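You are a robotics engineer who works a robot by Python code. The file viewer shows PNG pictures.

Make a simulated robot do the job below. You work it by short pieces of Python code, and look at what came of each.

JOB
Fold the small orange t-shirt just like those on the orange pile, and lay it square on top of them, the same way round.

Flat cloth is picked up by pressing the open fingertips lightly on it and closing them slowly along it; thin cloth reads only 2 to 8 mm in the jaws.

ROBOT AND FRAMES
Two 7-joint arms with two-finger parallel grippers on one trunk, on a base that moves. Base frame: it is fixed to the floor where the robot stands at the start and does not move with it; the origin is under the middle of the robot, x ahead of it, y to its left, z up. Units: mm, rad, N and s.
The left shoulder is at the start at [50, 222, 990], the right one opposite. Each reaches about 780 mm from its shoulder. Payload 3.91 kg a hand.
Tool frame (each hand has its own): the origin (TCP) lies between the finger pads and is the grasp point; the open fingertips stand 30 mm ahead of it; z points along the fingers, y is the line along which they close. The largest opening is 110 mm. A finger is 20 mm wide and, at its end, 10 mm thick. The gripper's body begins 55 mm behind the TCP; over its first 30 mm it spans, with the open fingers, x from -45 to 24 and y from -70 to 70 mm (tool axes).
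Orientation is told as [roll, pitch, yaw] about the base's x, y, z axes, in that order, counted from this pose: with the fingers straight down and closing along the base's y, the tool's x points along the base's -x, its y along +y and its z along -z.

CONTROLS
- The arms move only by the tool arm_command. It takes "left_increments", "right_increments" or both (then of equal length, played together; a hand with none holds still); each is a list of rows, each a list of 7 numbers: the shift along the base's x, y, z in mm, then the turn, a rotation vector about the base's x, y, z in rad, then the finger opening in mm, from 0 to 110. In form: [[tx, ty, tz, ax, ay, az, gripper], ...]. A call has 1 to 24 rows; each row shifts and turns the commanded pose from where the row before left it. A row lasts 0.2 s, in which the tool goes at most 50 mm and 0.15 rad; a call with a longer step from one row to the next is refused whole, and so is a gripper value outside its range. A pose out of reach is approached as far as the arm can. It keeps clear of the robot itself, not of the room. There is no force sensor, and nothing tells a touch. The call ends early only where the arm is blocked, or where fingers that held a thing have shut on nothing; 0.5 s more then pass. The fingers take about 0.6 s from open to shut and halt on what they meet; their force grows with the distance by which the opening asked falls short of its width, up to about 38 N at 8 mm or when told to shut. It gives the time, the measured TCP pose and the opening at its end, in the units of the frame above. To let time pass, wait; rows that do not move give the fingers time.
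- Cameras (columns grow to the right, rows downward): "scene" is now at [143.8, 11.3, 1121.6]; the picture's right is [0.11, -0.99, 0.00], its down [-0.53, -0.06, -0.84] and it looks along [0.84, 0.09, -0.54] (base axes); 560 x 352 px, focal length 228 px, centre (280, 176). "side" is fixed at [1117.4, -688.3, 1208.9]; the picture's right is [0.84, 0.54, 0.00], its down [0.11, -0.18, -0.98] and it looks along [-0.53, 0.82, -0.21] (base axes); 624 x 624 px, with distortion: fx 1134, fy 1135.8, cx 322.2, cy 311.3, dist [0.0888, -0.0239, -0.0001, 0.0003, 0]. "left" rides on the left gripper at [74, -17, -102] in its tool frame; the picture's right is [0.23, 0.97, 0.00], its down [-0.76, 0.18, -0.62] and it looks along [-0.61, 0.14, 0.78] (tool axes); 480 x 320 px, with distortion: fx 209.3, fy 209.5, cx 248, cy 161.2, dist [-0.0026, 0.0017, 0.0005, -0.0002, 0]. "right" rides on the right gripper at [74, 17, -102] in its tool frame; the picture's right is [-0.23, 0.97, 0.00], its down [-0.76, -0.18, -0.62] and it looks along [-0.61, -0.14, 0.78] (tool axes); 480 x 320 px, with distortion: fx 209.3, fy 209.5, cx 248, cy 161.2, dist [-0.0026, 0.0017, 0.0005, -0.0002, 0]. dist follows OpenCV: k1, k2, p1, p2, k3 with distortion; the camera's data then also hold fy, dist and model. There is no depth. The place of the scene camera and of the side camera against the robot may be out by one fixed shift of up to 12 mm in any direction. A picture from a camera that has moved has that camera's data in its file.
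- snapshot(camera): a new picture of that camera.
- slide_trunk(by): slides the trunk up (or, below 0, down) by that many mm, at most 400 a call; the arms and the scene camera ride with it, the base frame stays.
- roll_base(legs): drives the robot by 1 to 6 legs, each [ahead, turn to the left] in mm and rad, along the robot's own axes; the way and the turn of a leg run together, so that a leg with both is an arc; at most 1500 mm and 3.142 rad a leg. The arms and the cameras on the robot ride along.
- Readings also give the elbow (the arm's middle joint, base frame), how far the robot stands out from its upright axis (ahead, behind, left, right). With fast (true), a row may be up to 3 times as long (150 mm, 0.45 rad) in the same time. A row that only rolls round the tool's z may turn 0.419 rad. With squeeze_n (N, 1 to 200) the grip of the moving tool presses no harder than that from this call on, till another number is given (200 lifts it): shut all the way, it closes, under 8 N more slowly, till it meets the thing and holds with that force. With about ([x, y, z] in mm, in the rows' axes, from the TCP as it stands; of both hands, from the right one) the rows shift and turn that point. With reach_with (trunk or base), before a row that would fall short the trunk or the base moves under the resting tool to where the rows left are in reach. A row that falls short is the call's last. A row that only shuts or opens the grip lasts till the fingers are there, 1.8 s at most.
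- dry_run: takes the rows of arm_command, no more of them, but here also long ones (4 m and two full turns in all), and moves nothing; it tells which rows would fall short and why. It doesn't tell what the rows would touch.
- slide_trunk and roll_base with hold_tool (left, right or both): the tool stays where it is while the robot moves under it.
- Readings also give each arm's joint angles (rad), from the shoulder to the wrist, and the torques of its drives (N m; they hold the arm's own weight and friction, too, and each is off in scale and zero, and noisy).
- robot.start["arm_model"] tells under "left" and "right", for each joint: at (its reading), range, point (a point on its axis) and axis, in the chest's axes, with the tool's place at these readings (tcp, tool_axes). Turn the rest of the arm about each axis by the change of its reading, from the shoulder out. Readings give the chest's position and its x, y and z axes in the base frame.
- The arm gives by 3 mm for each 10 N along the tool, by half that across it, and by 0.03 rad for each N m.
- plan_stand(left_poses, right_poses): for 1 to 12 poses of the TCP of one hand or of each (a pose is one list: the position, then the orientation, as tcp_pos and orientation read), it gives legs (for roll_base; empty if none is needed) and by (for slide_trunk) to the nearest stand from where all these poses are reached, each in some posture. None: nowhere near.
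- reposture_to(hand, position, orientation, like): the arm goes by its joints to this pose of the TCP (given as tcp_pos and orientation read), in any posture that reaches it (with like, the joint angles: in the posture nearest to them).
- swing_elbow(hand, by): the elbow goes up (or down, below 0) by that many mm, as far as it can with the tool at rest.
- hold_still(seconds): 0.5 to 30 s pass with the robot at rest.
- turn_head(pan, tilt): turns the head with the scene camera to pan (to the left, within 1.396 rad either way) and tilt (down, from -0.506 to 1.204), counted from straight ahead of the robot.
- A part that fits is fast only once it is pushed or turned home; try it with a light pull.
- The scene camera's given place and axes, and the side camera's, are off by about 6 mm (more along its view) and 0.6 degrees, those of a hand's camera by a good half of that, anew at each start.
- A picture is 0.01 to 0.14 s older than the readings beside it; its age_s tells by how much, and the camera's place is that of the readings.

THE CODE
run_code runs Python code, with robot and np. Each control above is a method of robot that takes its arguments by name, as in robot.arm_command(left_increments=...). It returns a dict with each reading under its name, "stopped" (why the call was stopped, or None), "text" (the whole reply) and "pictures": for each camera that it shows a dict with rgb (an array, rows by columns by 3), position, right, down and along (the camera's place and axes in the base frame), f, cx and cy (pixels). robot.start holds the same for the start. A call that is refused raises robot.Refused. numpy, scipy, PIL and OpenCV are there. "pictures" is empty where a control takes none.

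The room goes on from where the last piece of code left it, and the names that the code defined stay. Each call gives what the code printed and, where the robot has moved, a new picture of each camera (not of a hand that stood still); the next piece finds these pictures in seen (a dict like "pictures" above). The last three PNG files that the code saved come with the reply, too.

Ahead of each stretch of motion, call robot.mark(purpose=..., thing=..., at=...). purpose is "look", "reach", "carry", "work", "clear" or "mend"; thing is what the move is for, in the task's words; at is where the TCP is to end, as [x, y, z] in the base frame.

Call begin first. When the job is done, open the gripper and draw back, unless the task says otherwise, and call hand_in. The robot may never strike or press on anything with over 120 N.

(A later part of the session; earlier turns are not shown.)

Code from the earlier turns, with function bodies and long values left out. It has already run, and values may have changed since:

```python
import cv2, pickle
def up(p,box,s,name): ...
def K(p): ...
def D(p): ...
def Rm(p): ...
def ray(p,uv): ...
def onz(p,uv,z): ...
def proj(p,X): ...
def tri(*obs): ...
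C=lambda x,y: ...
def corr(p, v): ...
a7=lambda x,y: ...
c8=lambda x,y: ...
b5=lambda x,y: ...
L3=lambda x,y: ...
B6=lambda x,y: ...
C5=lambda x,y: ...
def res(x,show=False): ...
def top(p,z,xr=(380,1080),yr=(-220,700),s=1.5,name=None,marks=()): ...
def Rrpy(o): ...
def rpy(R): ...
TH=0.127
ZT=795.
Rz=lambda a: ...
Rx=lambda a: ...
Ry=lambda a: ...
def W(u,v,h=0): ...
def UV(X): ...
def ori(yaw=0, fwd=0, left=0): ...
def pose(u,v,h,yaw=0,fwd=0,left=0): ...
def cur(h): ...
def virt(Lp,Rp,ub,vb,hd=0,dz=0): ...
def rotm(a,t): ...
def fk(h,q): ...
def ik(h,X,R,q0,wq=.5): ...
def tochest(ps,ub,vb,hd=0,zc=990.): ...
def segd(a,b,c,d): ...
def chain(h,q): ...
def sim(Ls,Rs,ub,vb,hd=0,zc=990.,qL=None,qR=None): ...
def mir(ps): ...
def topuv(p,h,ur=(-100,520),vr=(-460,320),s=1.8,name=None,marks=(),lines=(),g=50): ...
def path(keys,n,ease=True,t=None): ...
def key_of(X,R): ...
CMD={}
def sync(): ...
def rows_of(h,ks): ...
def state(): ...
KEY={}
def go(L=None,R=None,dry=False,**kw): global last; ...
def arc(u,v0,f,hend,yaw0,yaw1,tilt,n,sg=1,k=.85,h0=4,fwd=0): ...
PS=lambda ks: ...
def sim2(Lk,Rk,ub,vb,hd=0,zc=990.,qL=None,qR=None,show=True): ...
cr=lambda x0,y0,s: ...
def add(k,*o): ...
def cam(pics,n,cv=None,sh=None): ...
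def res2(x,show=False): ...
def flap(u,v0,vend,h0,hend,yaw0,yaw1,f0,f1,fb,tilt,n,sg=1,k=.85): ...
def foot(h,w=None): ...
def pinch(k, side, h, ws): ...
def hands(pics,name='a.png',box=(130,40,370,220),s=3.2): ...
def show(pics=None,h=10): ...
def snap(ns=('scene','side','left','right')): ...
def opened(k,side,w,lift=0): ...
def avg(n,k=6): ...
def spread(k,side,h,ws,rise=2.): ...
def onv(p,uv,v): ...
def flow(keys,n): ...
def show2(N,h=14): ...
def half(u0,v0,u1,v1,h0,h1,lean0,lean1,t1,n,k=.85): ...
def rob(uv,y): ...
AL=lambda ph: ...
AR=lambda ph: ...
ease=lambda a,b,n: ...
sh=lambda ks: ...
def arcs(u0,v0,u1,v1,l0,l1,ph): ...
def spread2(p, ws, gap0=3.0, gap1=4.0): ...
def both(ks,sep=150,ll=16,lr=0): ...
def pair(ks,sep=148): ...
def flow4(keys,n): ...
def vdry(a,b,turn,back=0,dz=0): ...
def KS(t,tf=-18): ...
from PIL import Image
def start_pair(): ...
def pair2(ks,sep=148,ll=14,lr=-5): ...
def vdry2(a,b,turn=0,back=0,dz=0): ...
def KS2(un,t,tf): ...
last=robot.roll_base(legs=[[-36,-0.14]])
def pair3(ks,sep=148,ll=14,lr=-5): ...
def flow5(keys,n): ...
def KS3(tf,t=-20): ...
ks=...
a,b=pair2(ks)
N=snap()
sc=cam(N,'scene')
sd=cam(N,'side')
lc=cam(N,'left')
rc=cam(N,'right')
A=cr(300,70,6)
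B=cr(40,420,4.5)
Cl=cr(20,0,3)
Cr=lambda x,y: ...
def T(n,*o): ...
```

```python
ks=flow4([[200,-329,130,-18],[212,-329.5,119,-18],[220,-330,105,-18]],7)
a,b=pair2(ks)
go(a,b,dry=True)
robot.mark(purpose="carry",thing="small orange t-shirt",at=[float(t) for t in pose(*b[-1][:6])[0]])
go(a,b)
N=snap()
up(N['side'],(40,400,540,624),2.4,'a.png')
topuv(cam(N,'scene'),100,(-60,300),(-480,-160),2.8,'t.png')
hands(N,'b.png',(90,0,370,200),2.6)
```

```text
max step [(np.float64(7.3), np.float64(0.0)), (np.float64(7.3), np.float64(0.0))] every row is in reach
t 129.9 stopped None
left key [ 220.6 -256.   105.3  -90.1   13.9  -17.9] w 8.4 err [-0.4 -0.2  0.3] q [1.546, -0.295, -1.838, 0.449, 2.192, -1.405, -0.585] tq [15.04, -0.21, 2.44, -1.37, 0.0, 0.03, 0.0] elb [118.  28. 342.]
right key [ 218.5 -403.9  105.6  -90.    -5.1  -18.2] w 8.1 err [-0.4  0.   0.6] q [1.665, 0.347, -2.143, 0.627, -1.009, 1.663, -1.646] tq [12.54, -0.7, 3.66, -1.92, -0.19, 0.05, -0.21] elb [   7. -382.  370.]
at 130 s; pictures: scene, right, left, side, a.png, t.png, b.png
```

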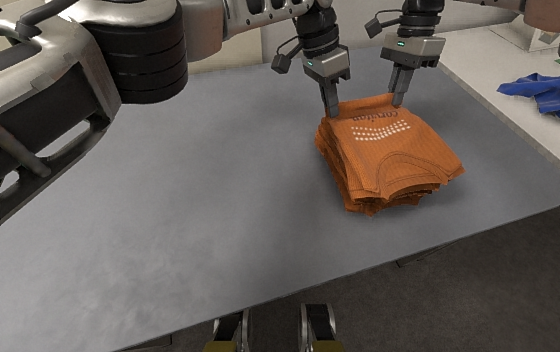

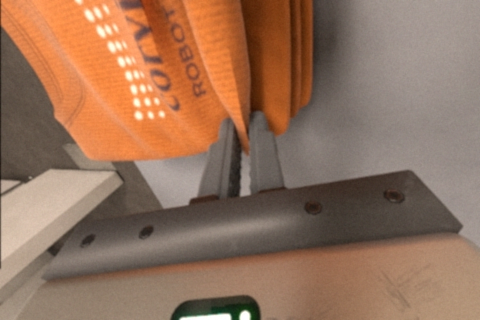

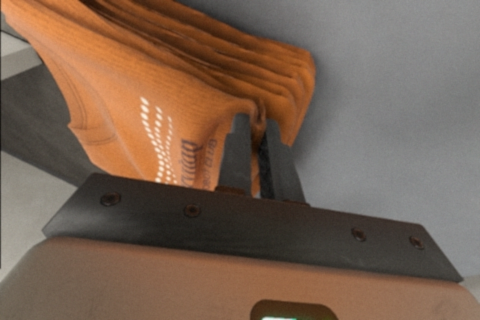

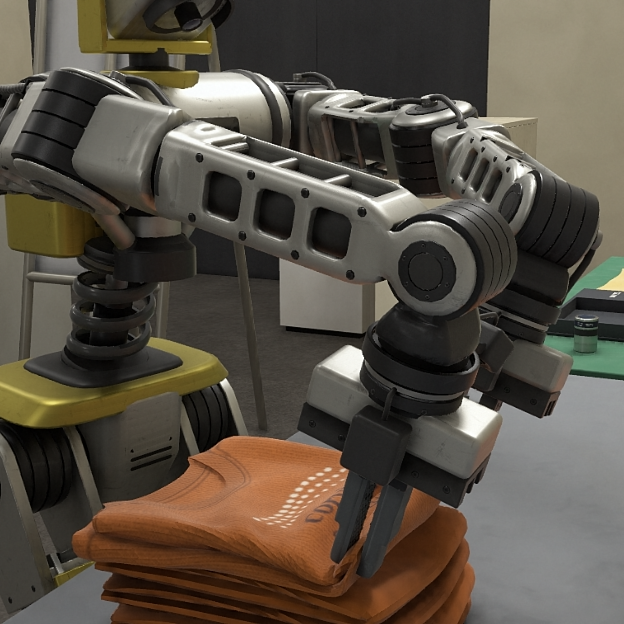

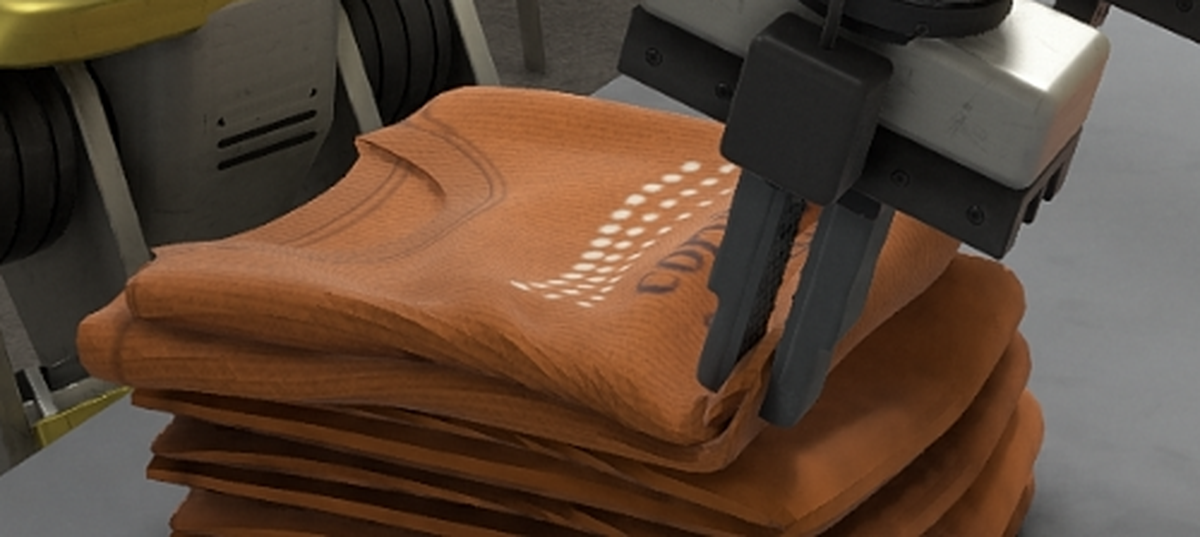

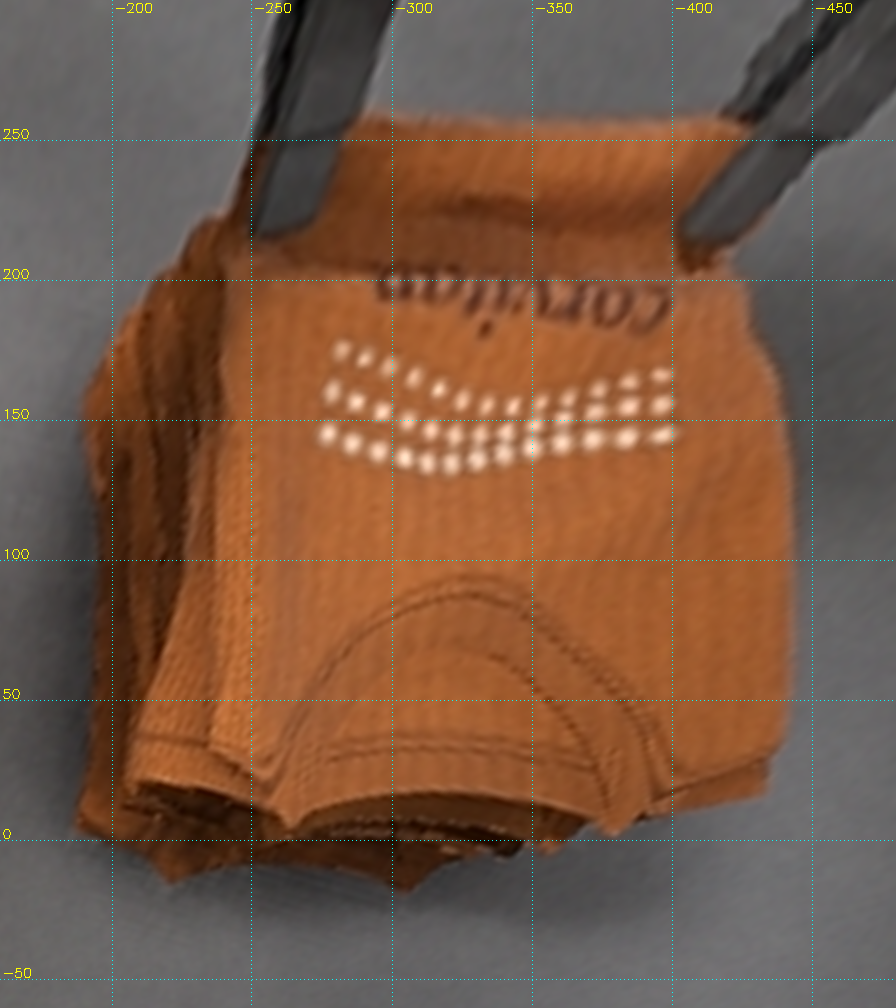

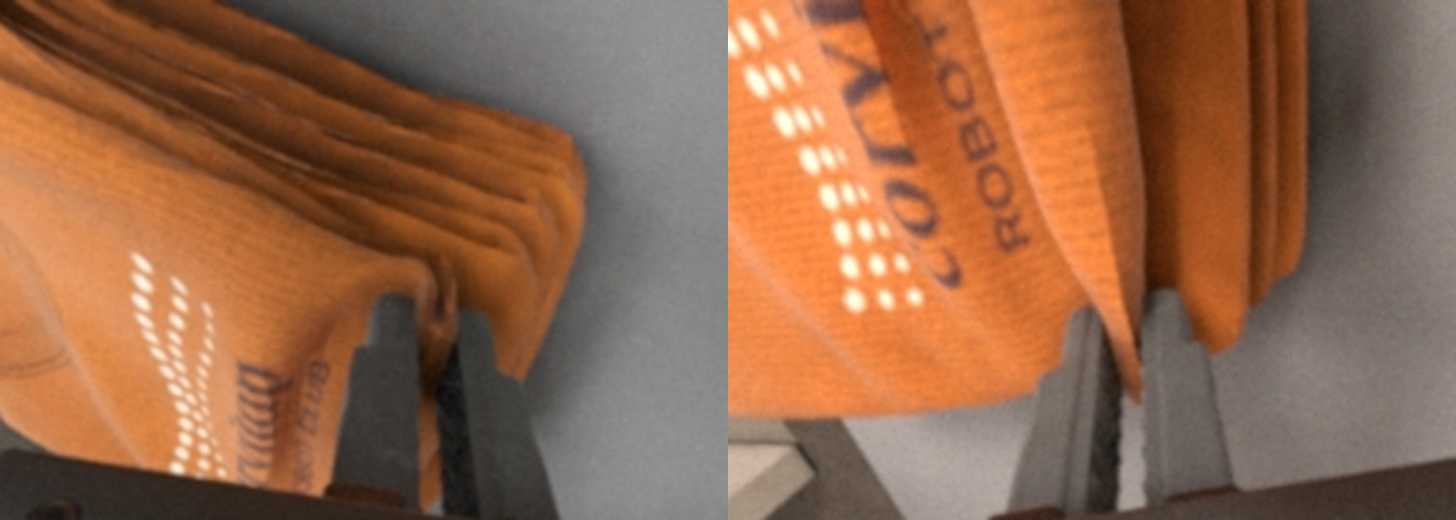

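```python
def nearkey(un,v,hn,lean,t,w):
    R=ori(-90,lean,t);y=Rz(-TH)@R[:,1];p=np.array([un,v,hn])+y*w/2;return np.r_[p,-90,lean,t,w]
def nearof(h):
    X,R=CMD[h];return UV(X+R@[0,-last[h+'_width']/2,30])
nl,nr=nearof('left'),nearof('right');print(nl,nr)
a=[];b=[]
for s,w in zip((.15,.4,.7,.9,1),(14,24,36,44,48)):
    t=-18+11*s
    a.append(nearkey(nl[0],nl[1],nl[2],14,t,w));b.append(nearkey(nr[0],nr[1],nr[2],-5,t,w))
print(np.round(a,1));go(a,b,dry=True)
robot.mark(purpose="clear",thing="small orange t-shirt",at=[float(t) for t in pose(*b[-1][:6])[0]])
go(a,b)
N=snap()
up(N['side'],(40,400,540,624),2.4,'a.png')
topuv(cam(N,'scene'),100,(-60,300),(-480,-160),2.8,'t.png')
hands(N,'b.png',(90,0,370,200),2.6)
```

```text
[ 217.00556263 -256.          106.29787138] [ 215.14822111 -404.          106.25151883]
[[ 223.7 -256.   104.3  -90.    14.   -16.4   14. ]
 [ 228.7 -256.   103.5  -90.    14.   -13.6   24. ]
 [ 234.7 -256.   103.1  -90.    14.   -10.3   36. ]
 [ 238.8 -256.   103.2  -90.    14.    -8.1   44. ]
 [ 240.8 -256.   103.4  -90.    14.    -7.    48. ]]
max step [(np.float64(4.4), np.float64(0.058)), (np.float64(4.4), np.float64(0.058))] every row is in reach
t 131.6 stopped None
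left key [ 240.7 -256.2  103.8  -90.1   13.9   -7. ] w 48.4 err [-0.1 -0.3  0.4] q [1.634, -0.223, -1.951, 0.682, 2.145, -1.211, -0.482] tq [15.67, 0.07, 3.72, -2.14, 0.18, 0.07, -0.03] elb [130.  47. 365.]
right key [ 238.6 -404.3  103.2  -90.    -5.1   -6.8] w 48.1 err [-0.4 -0.4 -0.1] q [1.726, 0.471, -2.119, 0.864, -1.051, 1.431, -1.566] tq [12.37, -1.22, 5.57, -1.86, 0.0, 0.15, -0.22] elb [ -16. -412.  386.]
at 132 s; pictures: scene, right, left, side, a.png, t.png, b.png
```

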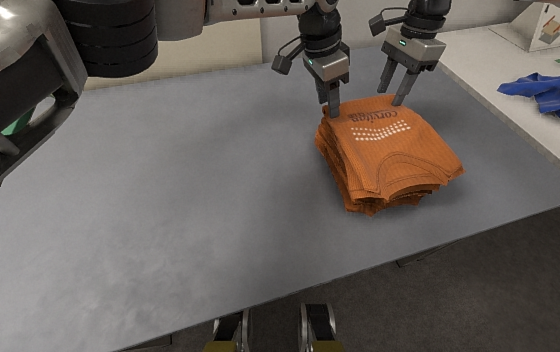

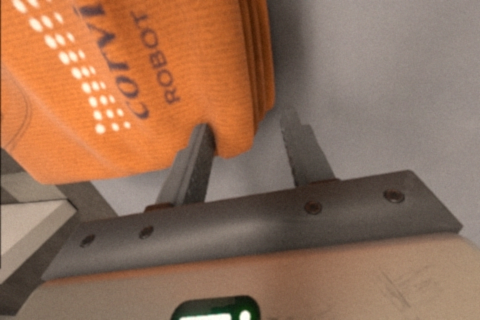

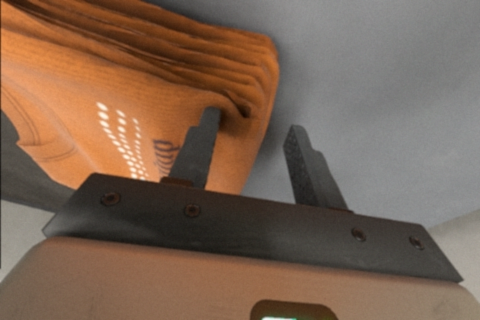

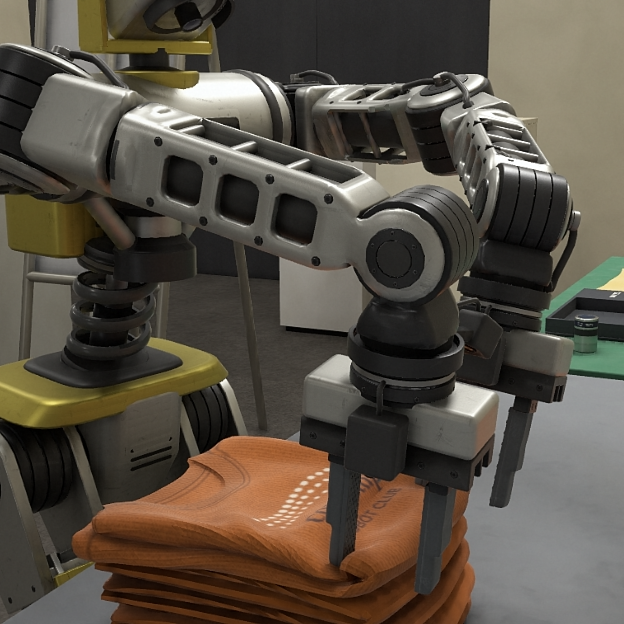

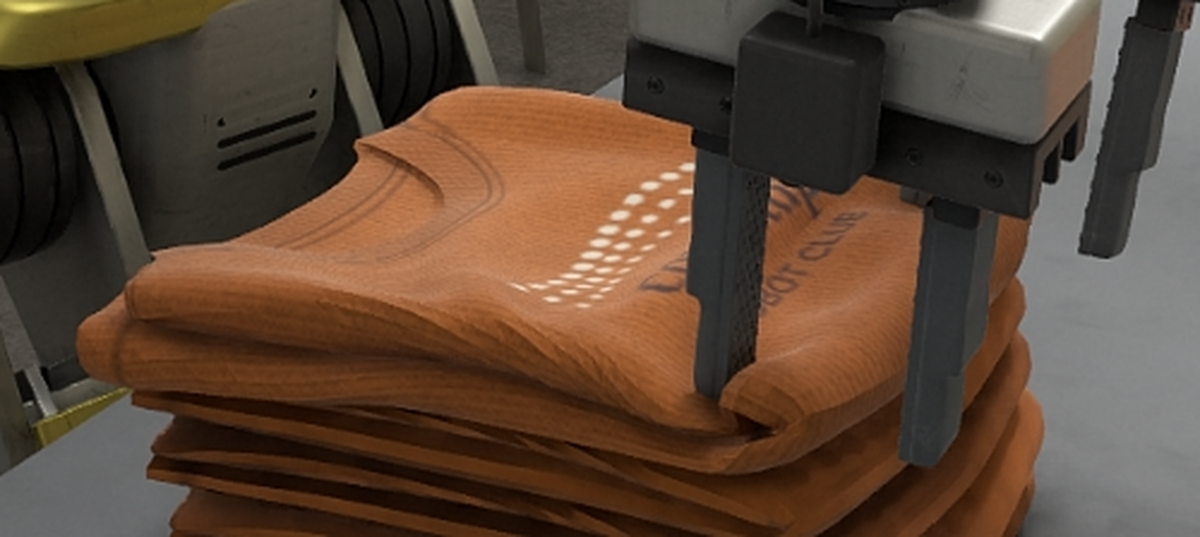

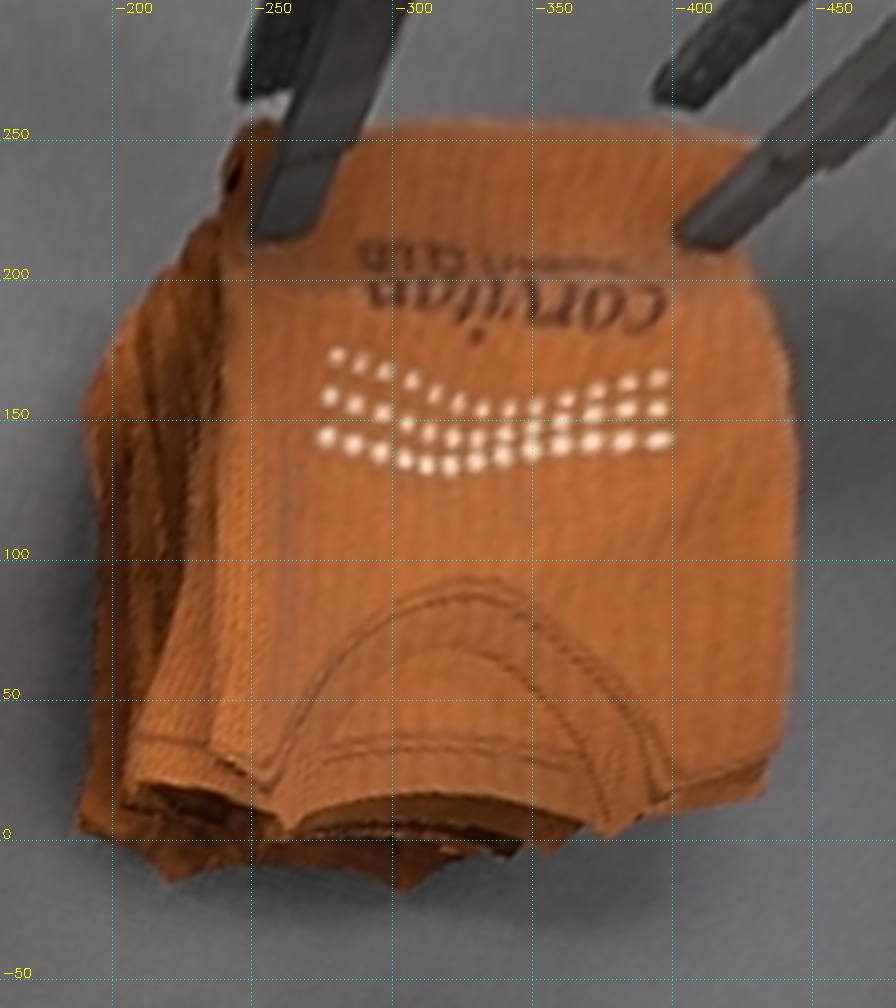

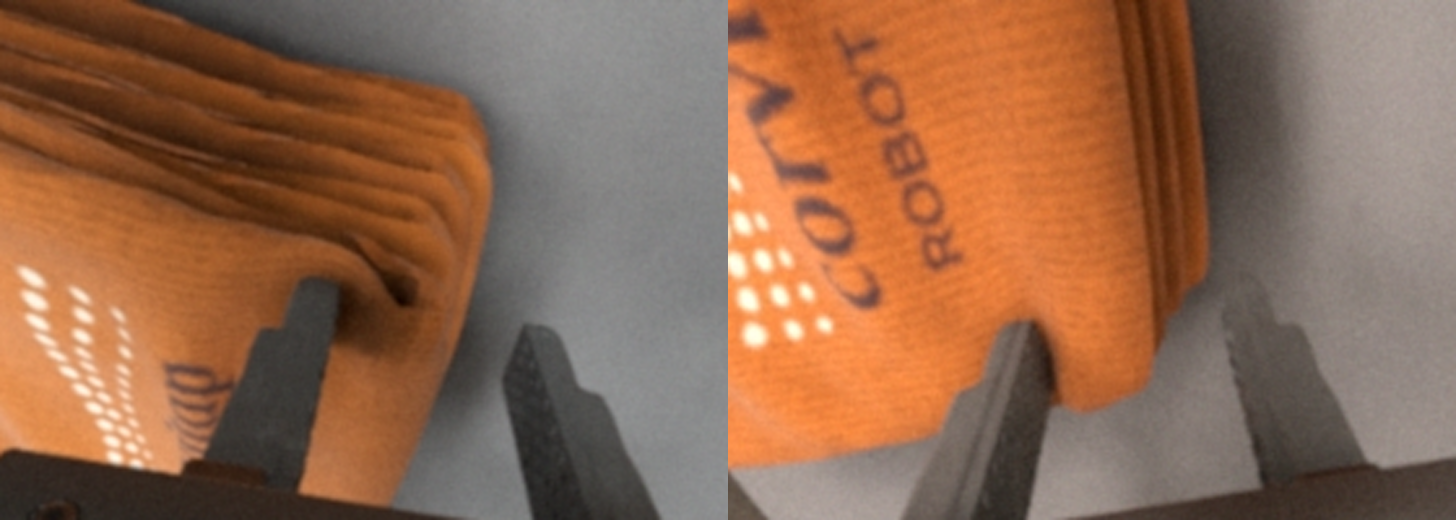

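```python
base=[[0,0,-7],[13,2,-5],[24,16,-2],[18,50,0],[-25,85,0],[-70,92,0]]
ks=flow4([[k[0],0,k[1],k[2]] for k in base],14)
a=[nearkey(nl[0]+k[0],nl[1]+min(1,k[2]/92)*26,nl[2]+k[2],14,k[3],48) for k in ks]
b=[nearkey(nr[0]+k[0],nr[1]-min(1,k[2]/92)*40,nr[2]+k[2],-5,k[3],48) for k in ks]
print(np.round(a[-1],1),np.round(b[-1],1));go(a,b,dry=True)
```

```text
[ 171.  -230.   198.3  -90.    14.     0.    48. ] [ 169.1 -444.   198.3  -90.    -5.     0.    48. ]
max step [(np.float64(20.3), np.float64(0.03)), (np.float64(21.1), np.float64(0.03))] every row is in reach
at 132 s; pictures: scene, side
```

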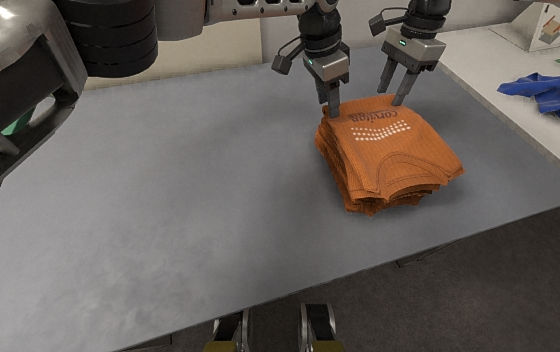

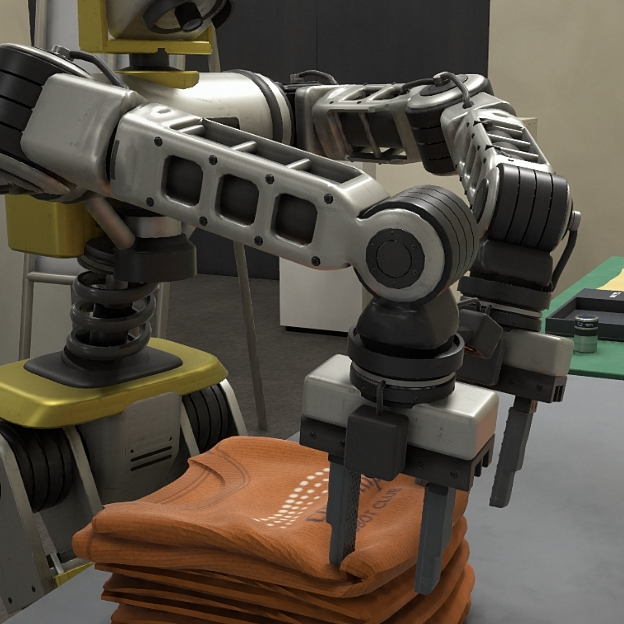

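```python
base=[[0,0,0,-7],[13,0,2,-5],[24,.02,16,-2],[16,.25,48,0],[-35,.7,78,0],[-110,1,80,0]]
ks=flow([[k[0],k[1]*50,k[2],0,0,k[3],0] for k in base],15)
a=[nearkey(nl[0]+k[0],nl[1]+k[1]*1.2,nl[2]+k[2],14,k[5],48) for k in ks]
b=[nearkey(nr[0]+k[0],nr[1]-k[1]*1.1,nr[2]+k[2],-5,k[5],48) for k in ks]
print(np.round(a[-1],1),np.round(b[-1],1));go(a,b,dry=True)
robot.mark(purpose="clear",thing="small orange t-shirt",at=[float(t) for t in pose(*b[-1][:6])[0]])
go(a,b)
N=snap()
up(N['side'],(40,400,540,624),2.4,'a.png')
topuv(cam(N,'scene'),100,(-60,300),(-480,-160),2.8,'t.png')
hands(N,'b.png',(60,0,420,200),2.1)
```

```text
[ 131.  -196.   186.3  -90.    14.     0.    48. ] [ 129.1 -459.   186.3  -90.    -5.     0.    48. ]
max step [(np.float64(23.5), np.float64(0.03)), (np.float64(23.2), np.float64(0.03))] every row is in reach
t 135.1 stopped None
left key [ 131.7 -196.1  186.5  -90.2   14.2   -0. ] w 48.1 err [0.7 0.1 0.2] q [2.058, 0.065, -1.965, 1.621, 2.047, -0.983, 0.086] tq [12.66, 2.08, 5.22, -2.74, 0.01, 0.16, 0.01] elb [135. 133. 487.]
right key [ 128.9 -458.9  185.8  -89.9   -5.    -0.1] w 48.1 err [-0.2  0.  -0.4] q [2.068, 1.002, -2.122, 1.501, -1.215, 1.461, -1.449] tq [9.28, -6.05, 7.93, -1.36, 0.0, -0.07, -0.18] elb [-158. -497.  428.]
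at 135 s; pictures: scene, right, left, side, a.png, t.png, b.png
```

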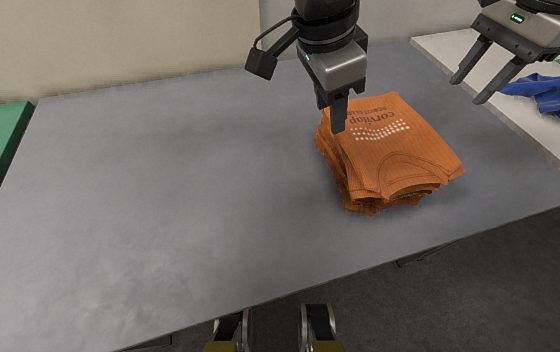

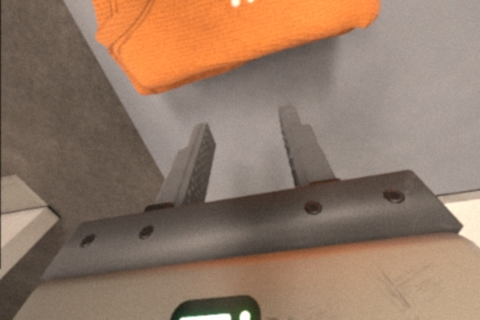

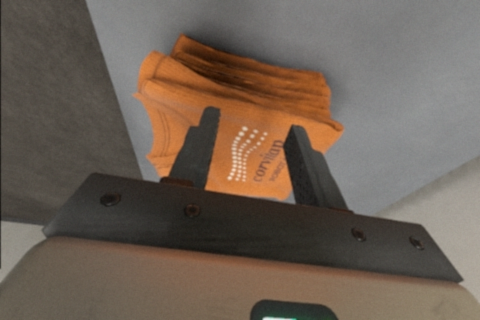

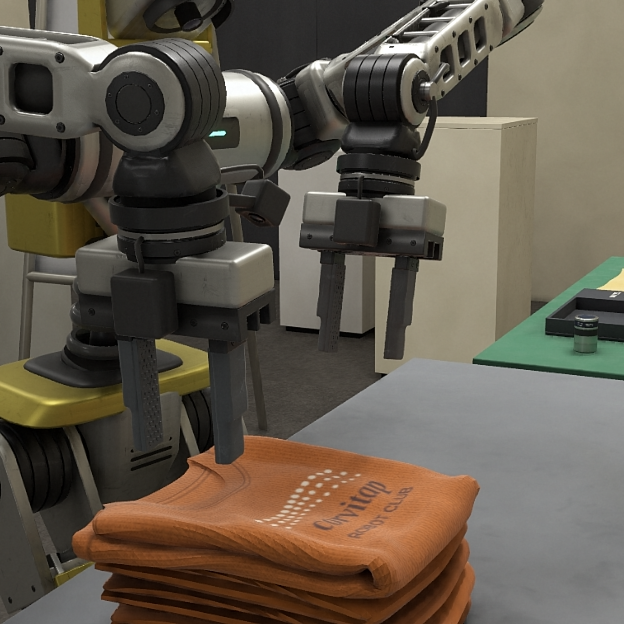

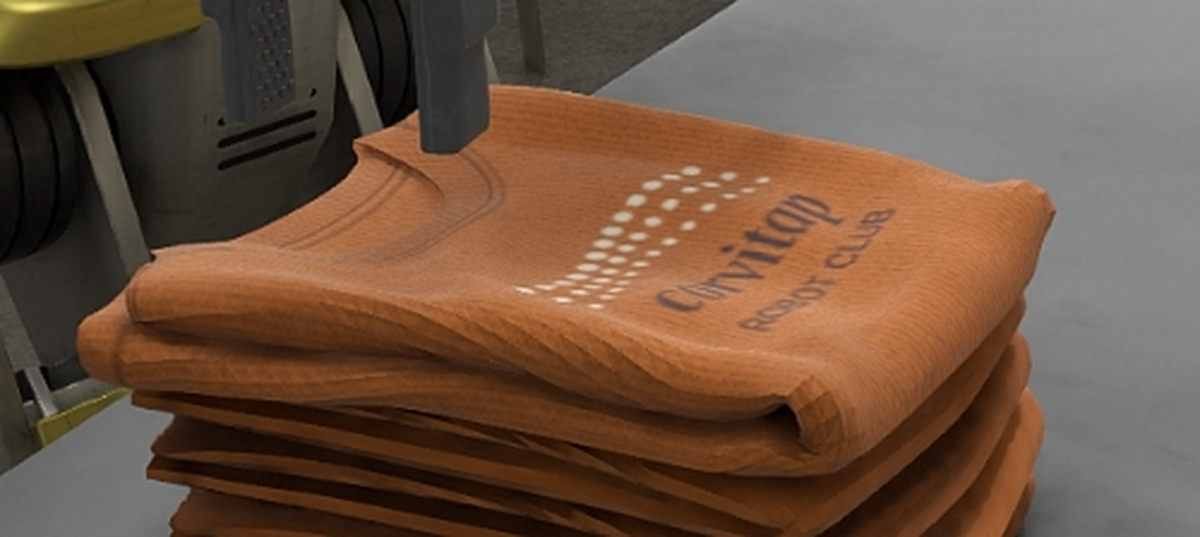

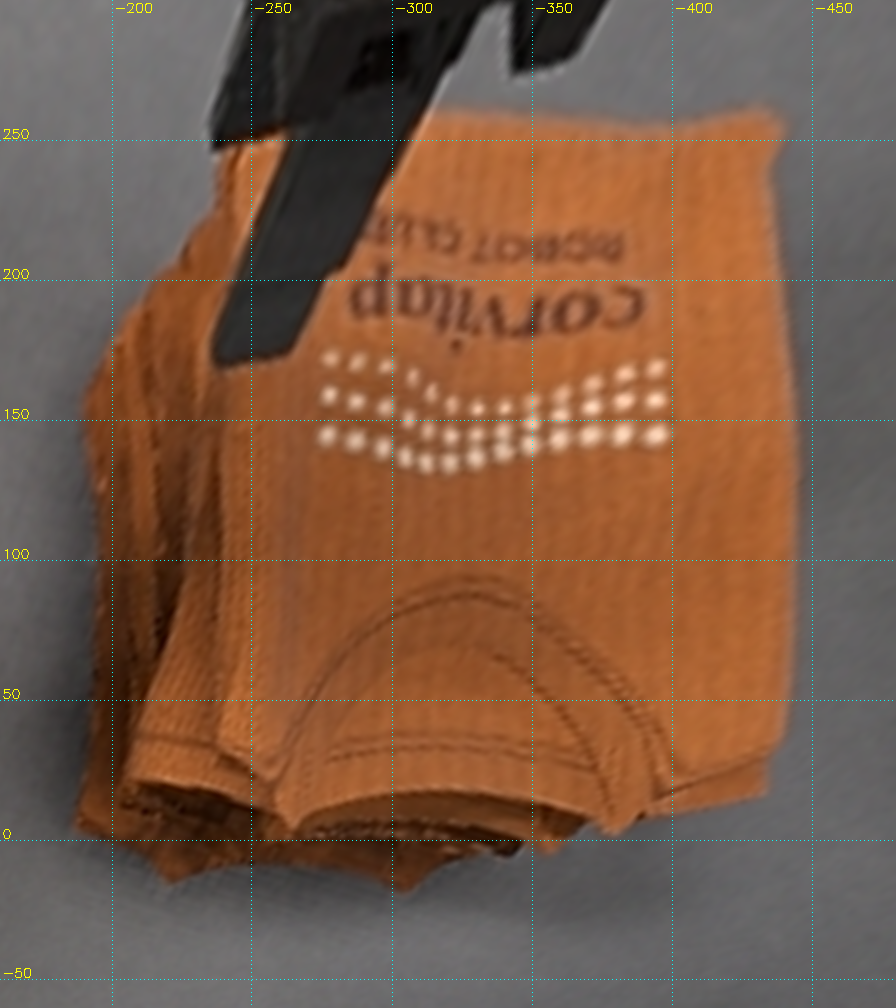

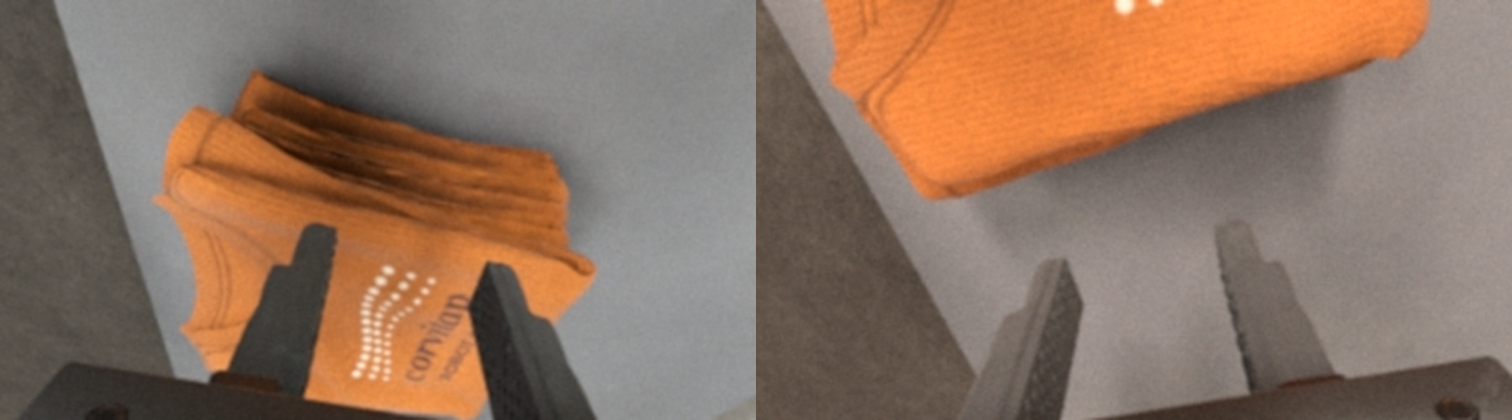

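```python
sc=cam(N,'scene');sd=cam(N,'side');lc=cam(N,'left');rc=cam(N,'right')
up(N['scene'],(300,70,490,230),6,'a.png')
up(N['left'],(110,20,360,200),4.6,'b.png')
Image.fromarray(np.hstack([topuv(lc,95,(-40,290),(-460,-180),2.4),topuv(rc,95,(-40,290),(-480,-300),2.4)])).save('c.png')
```

```text
at 135 s; pictures: a.png, b.png, c.png
```

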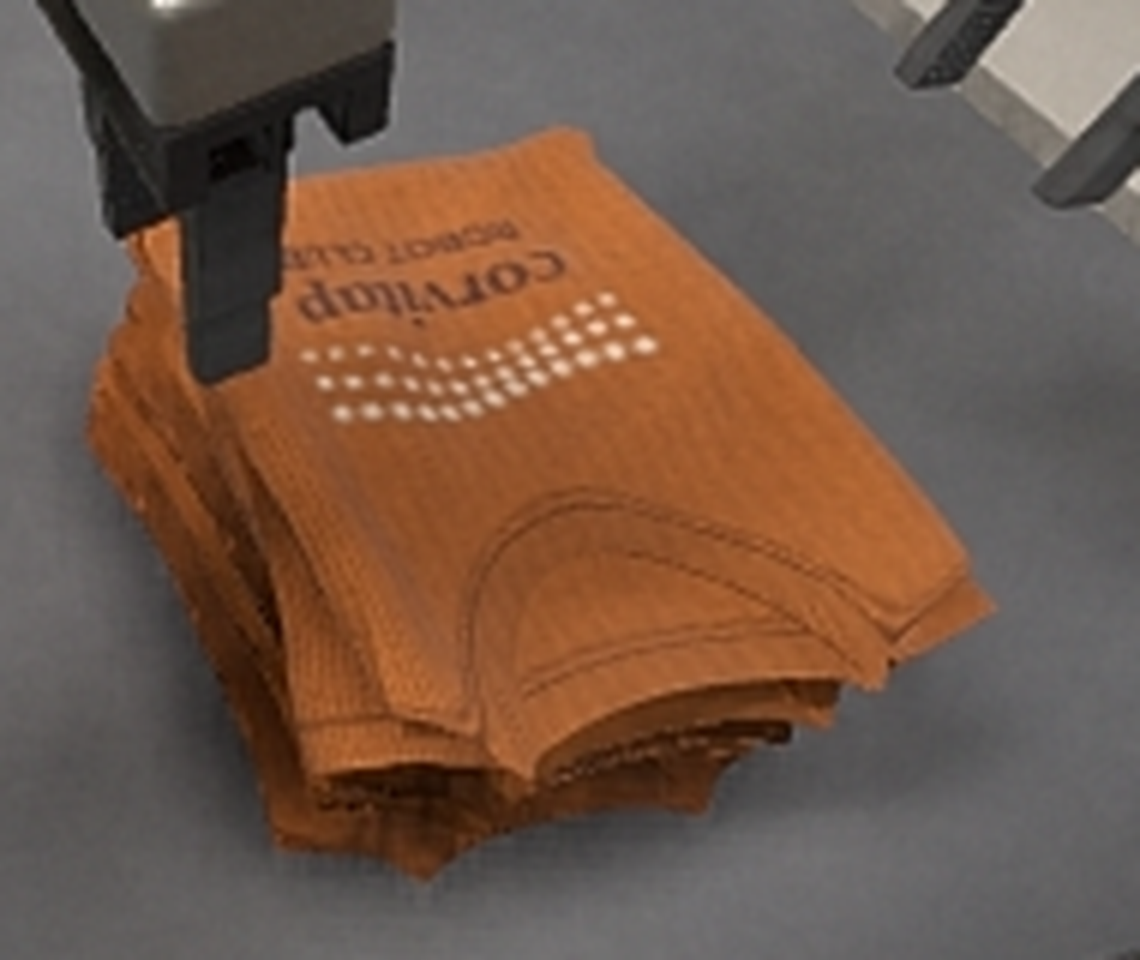

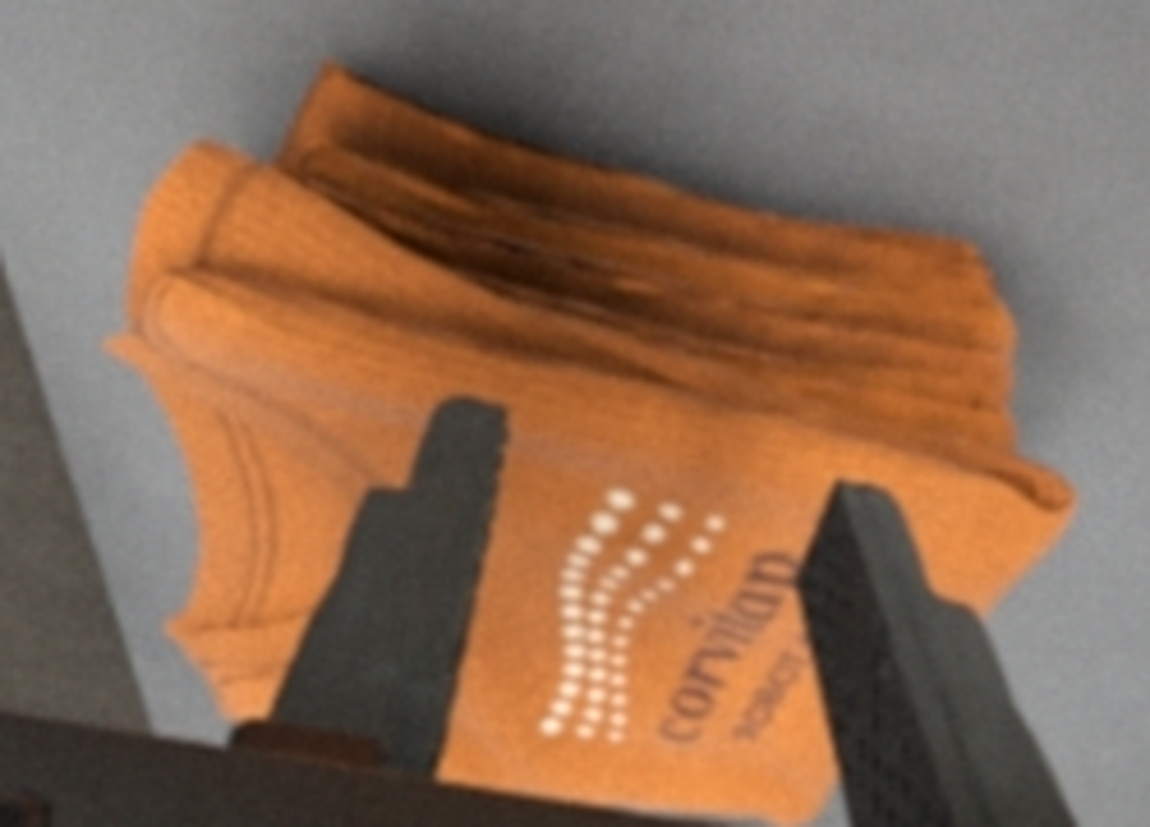

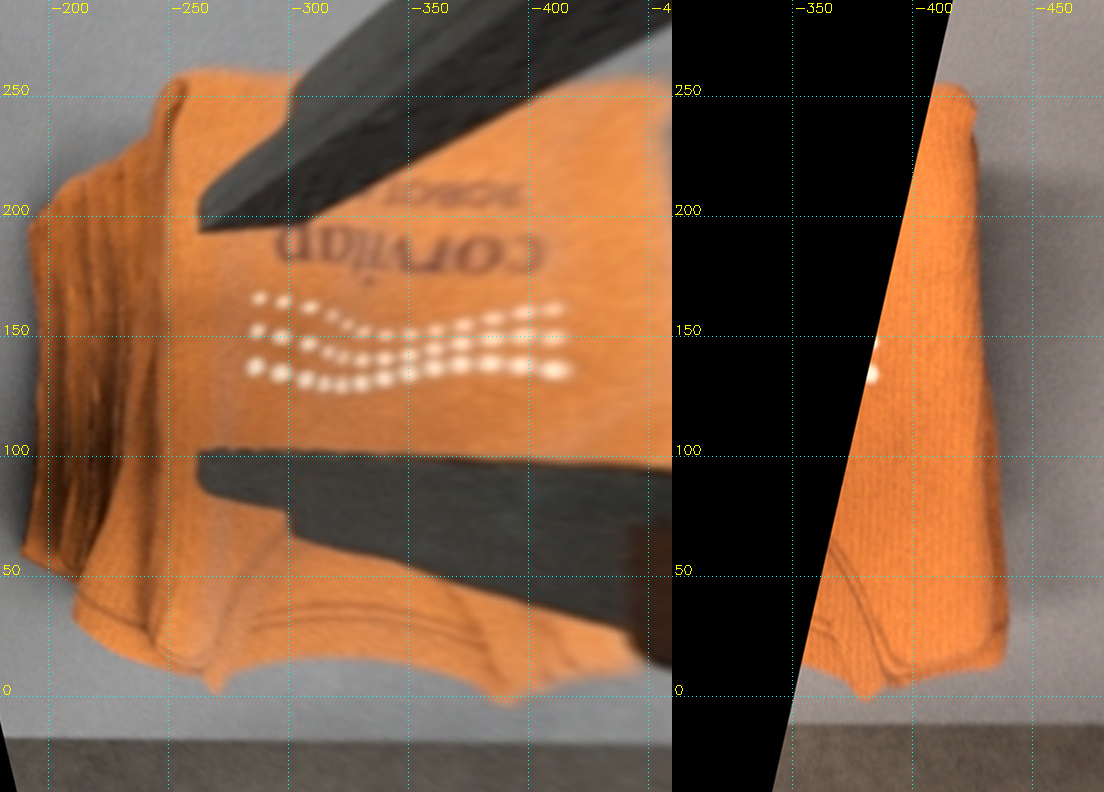

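```python
A=cr(300,70,6);L=cr(110,20,4.6);S_=cr(40,400,2.4);Rr_=lambda x,y:cr(60,0,2.1)(x-756,y)
T('L hem corner',(sc,A(305,778)),(lc,L(198,143)))
T('L hem stitch outer',(sc,A(295,726)),(lc,L(254,163)))
T('L hem stitch inner',(sc,A(385,718)),(lc,L(200,265)))
T('L shoulder',(sc,A(392,712)),(lc,L(175,275)))
T('L collar',(sc,A(528,793)),(lc,L(103,343)),(sd,S_(355,140)))
T('R collar',(sc,A(880,690)),(lc,L(165,630)),(sd,S_(152,250)),(rc,Rr_(831,76)))
T('R hem',(sc,A(997,607)),(rc,Rr_(926,198)),(sd,S_(80,360)))
T('R fold corner',(sc,A(585,133)),(rc,Rr_(1398,56)),(sd,S_(808,378)))
T('L fold corner',(lc,L(1062,503)),(sd,S_(1030,182)))
T('pile bottom L shoulder',(sc,A(275,848)),(lc,L(330,60)))
T('dot L',(sc,A(343,413)),(lc,L(621,497)),(sd,S_(690,171)))
T('dot R',(sc,A(646,345)),(lc,L(551,727)),(sd,S_(526,290)))
```

```text
L hem corner [  28.5 -212.9   86.2] [2.6, 2.6]
L hem stitch outer [  42.1 -212.8   92.3] [0.9, 0.9]
L hem stitch inner [  32.1 -232.7  103.9] [0.7, 0.7]
L shoulder [  29.8 -230.8  111.9] [0.6, 0.6]
L collar [   2.7 -263.    99.8] [2.2, 1.9, 1.0]
R collar [   1.9 -378.6  101.6] [0.8, 1.5, 0.4, 1.8]
R hem [  17.4 -437.3   95.2] [1.7, 2.8, 2.8]
R fold corner [ 236.8 -420.3  118.2] [1.6, 3.7, 3.7]
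L fold corner [ 241.7 -239.   113.8] [0.2, 0.2]
pile bottom L shoulder [  37.1 -226.4    9.4] [0.9, 0.9]
dot L [ 135.6 -269.   111.5] [0.4, 0.5, 0.3]
dot R [ 134.7 -381.3  112.9] [0.4, 1.2, 0.9]
at 135 s; pictures: none, as the robot has not moved
```

```python
def edgeL(u,v,h,lean=16,w=20): # (v,h) = inner bottom edge of the fingers
    r=np.radians(lean);return np.array([u,v+10*np.cos(r),h-10*np.sin(r),-90,lean,0,w])
def edgeR(u,v,h,lean=14,w=28):
    r=np.radians(lean);return np.array([u,v-10*np.cos(r),h-10*np.sin(r),-90,-lean,0,w])
a=flow([KEY['left'],[85,-186,150,-90,15,0,32],edgeL(52,-196,100),edgeL(50,-204,83)],10)
b=flow([KEY['right'],[82,-466,150,-90,-10,0,36],edgeR(46,-454,98),edgeR(44,-447,80)],10)
go(a,b,dry=True)
a2=[edgeL(50,-224,86),edgeL(50,-236,93)];b2=[edgeR(44,-433,81),edgeR(44,-424,88)]
print(vdry2(a+a2,b+b2))
```

```text
max step [(np.float64(22.2), np.float64(0.008)), (np.float64(22.7), np.float64(0.03))] every row is in reach
every row is in reach
at 135 s; pictures: scene, side
```

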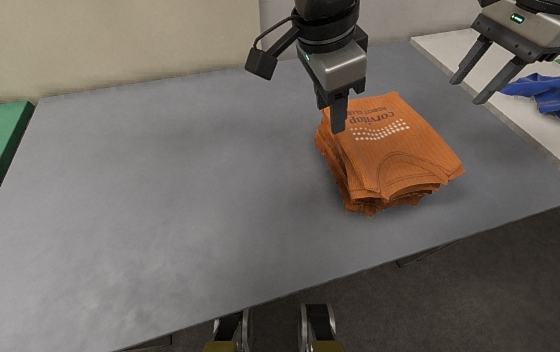

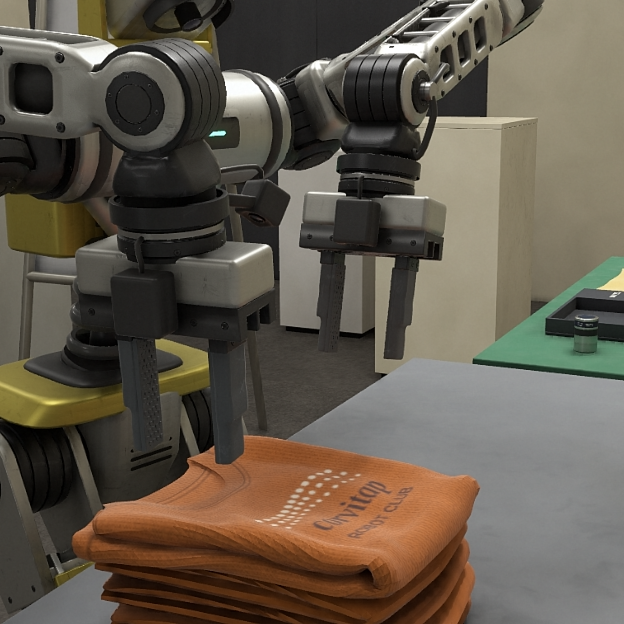

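```python
robot.mark(purpose="reach",thing="hem corners of the small orange t-shirt",at=[float(t) for t in pose(*a[-1][:6])[0]])
go(a,b)
N=snap()
up(N['side'],(0,400,400,624),3,'a.png')
up(N['scene'],(300,90,520,240),5.2,'t.png')
hands(N,'b.png',(120,20,380,200),2.9)
```

```text
t 137.6 stopped None
left key [  50.1 -195.1   79.6  -90.1   16.2    0.2] w 20.3 err [ 0.1 -0.6 -0.7] q [2.021, -0.127, -2.162, 1.847, 1.731, -0.62, 0.555] tq [10.92, 2.49, 4.34, -1.46, -0.07, 0.22, -0.02] elb [122.  80. 471.]
right key [  44.5 -456.8   76.9  -89.9  -13.9   -0.1] w 30.2 err [ 0.6  0.1 -0.7] q [1.845, 1.309, -2.107, 1.719, -1.288, 1.278, -1.538] tq [7.29, -3.2, 8.64, -0.16, 0.23, 0.0, -0.11] elb [-232. -519.  369.]
at 138 s; pictures: scene, right, left, side, a.png, t.png, b.png
```

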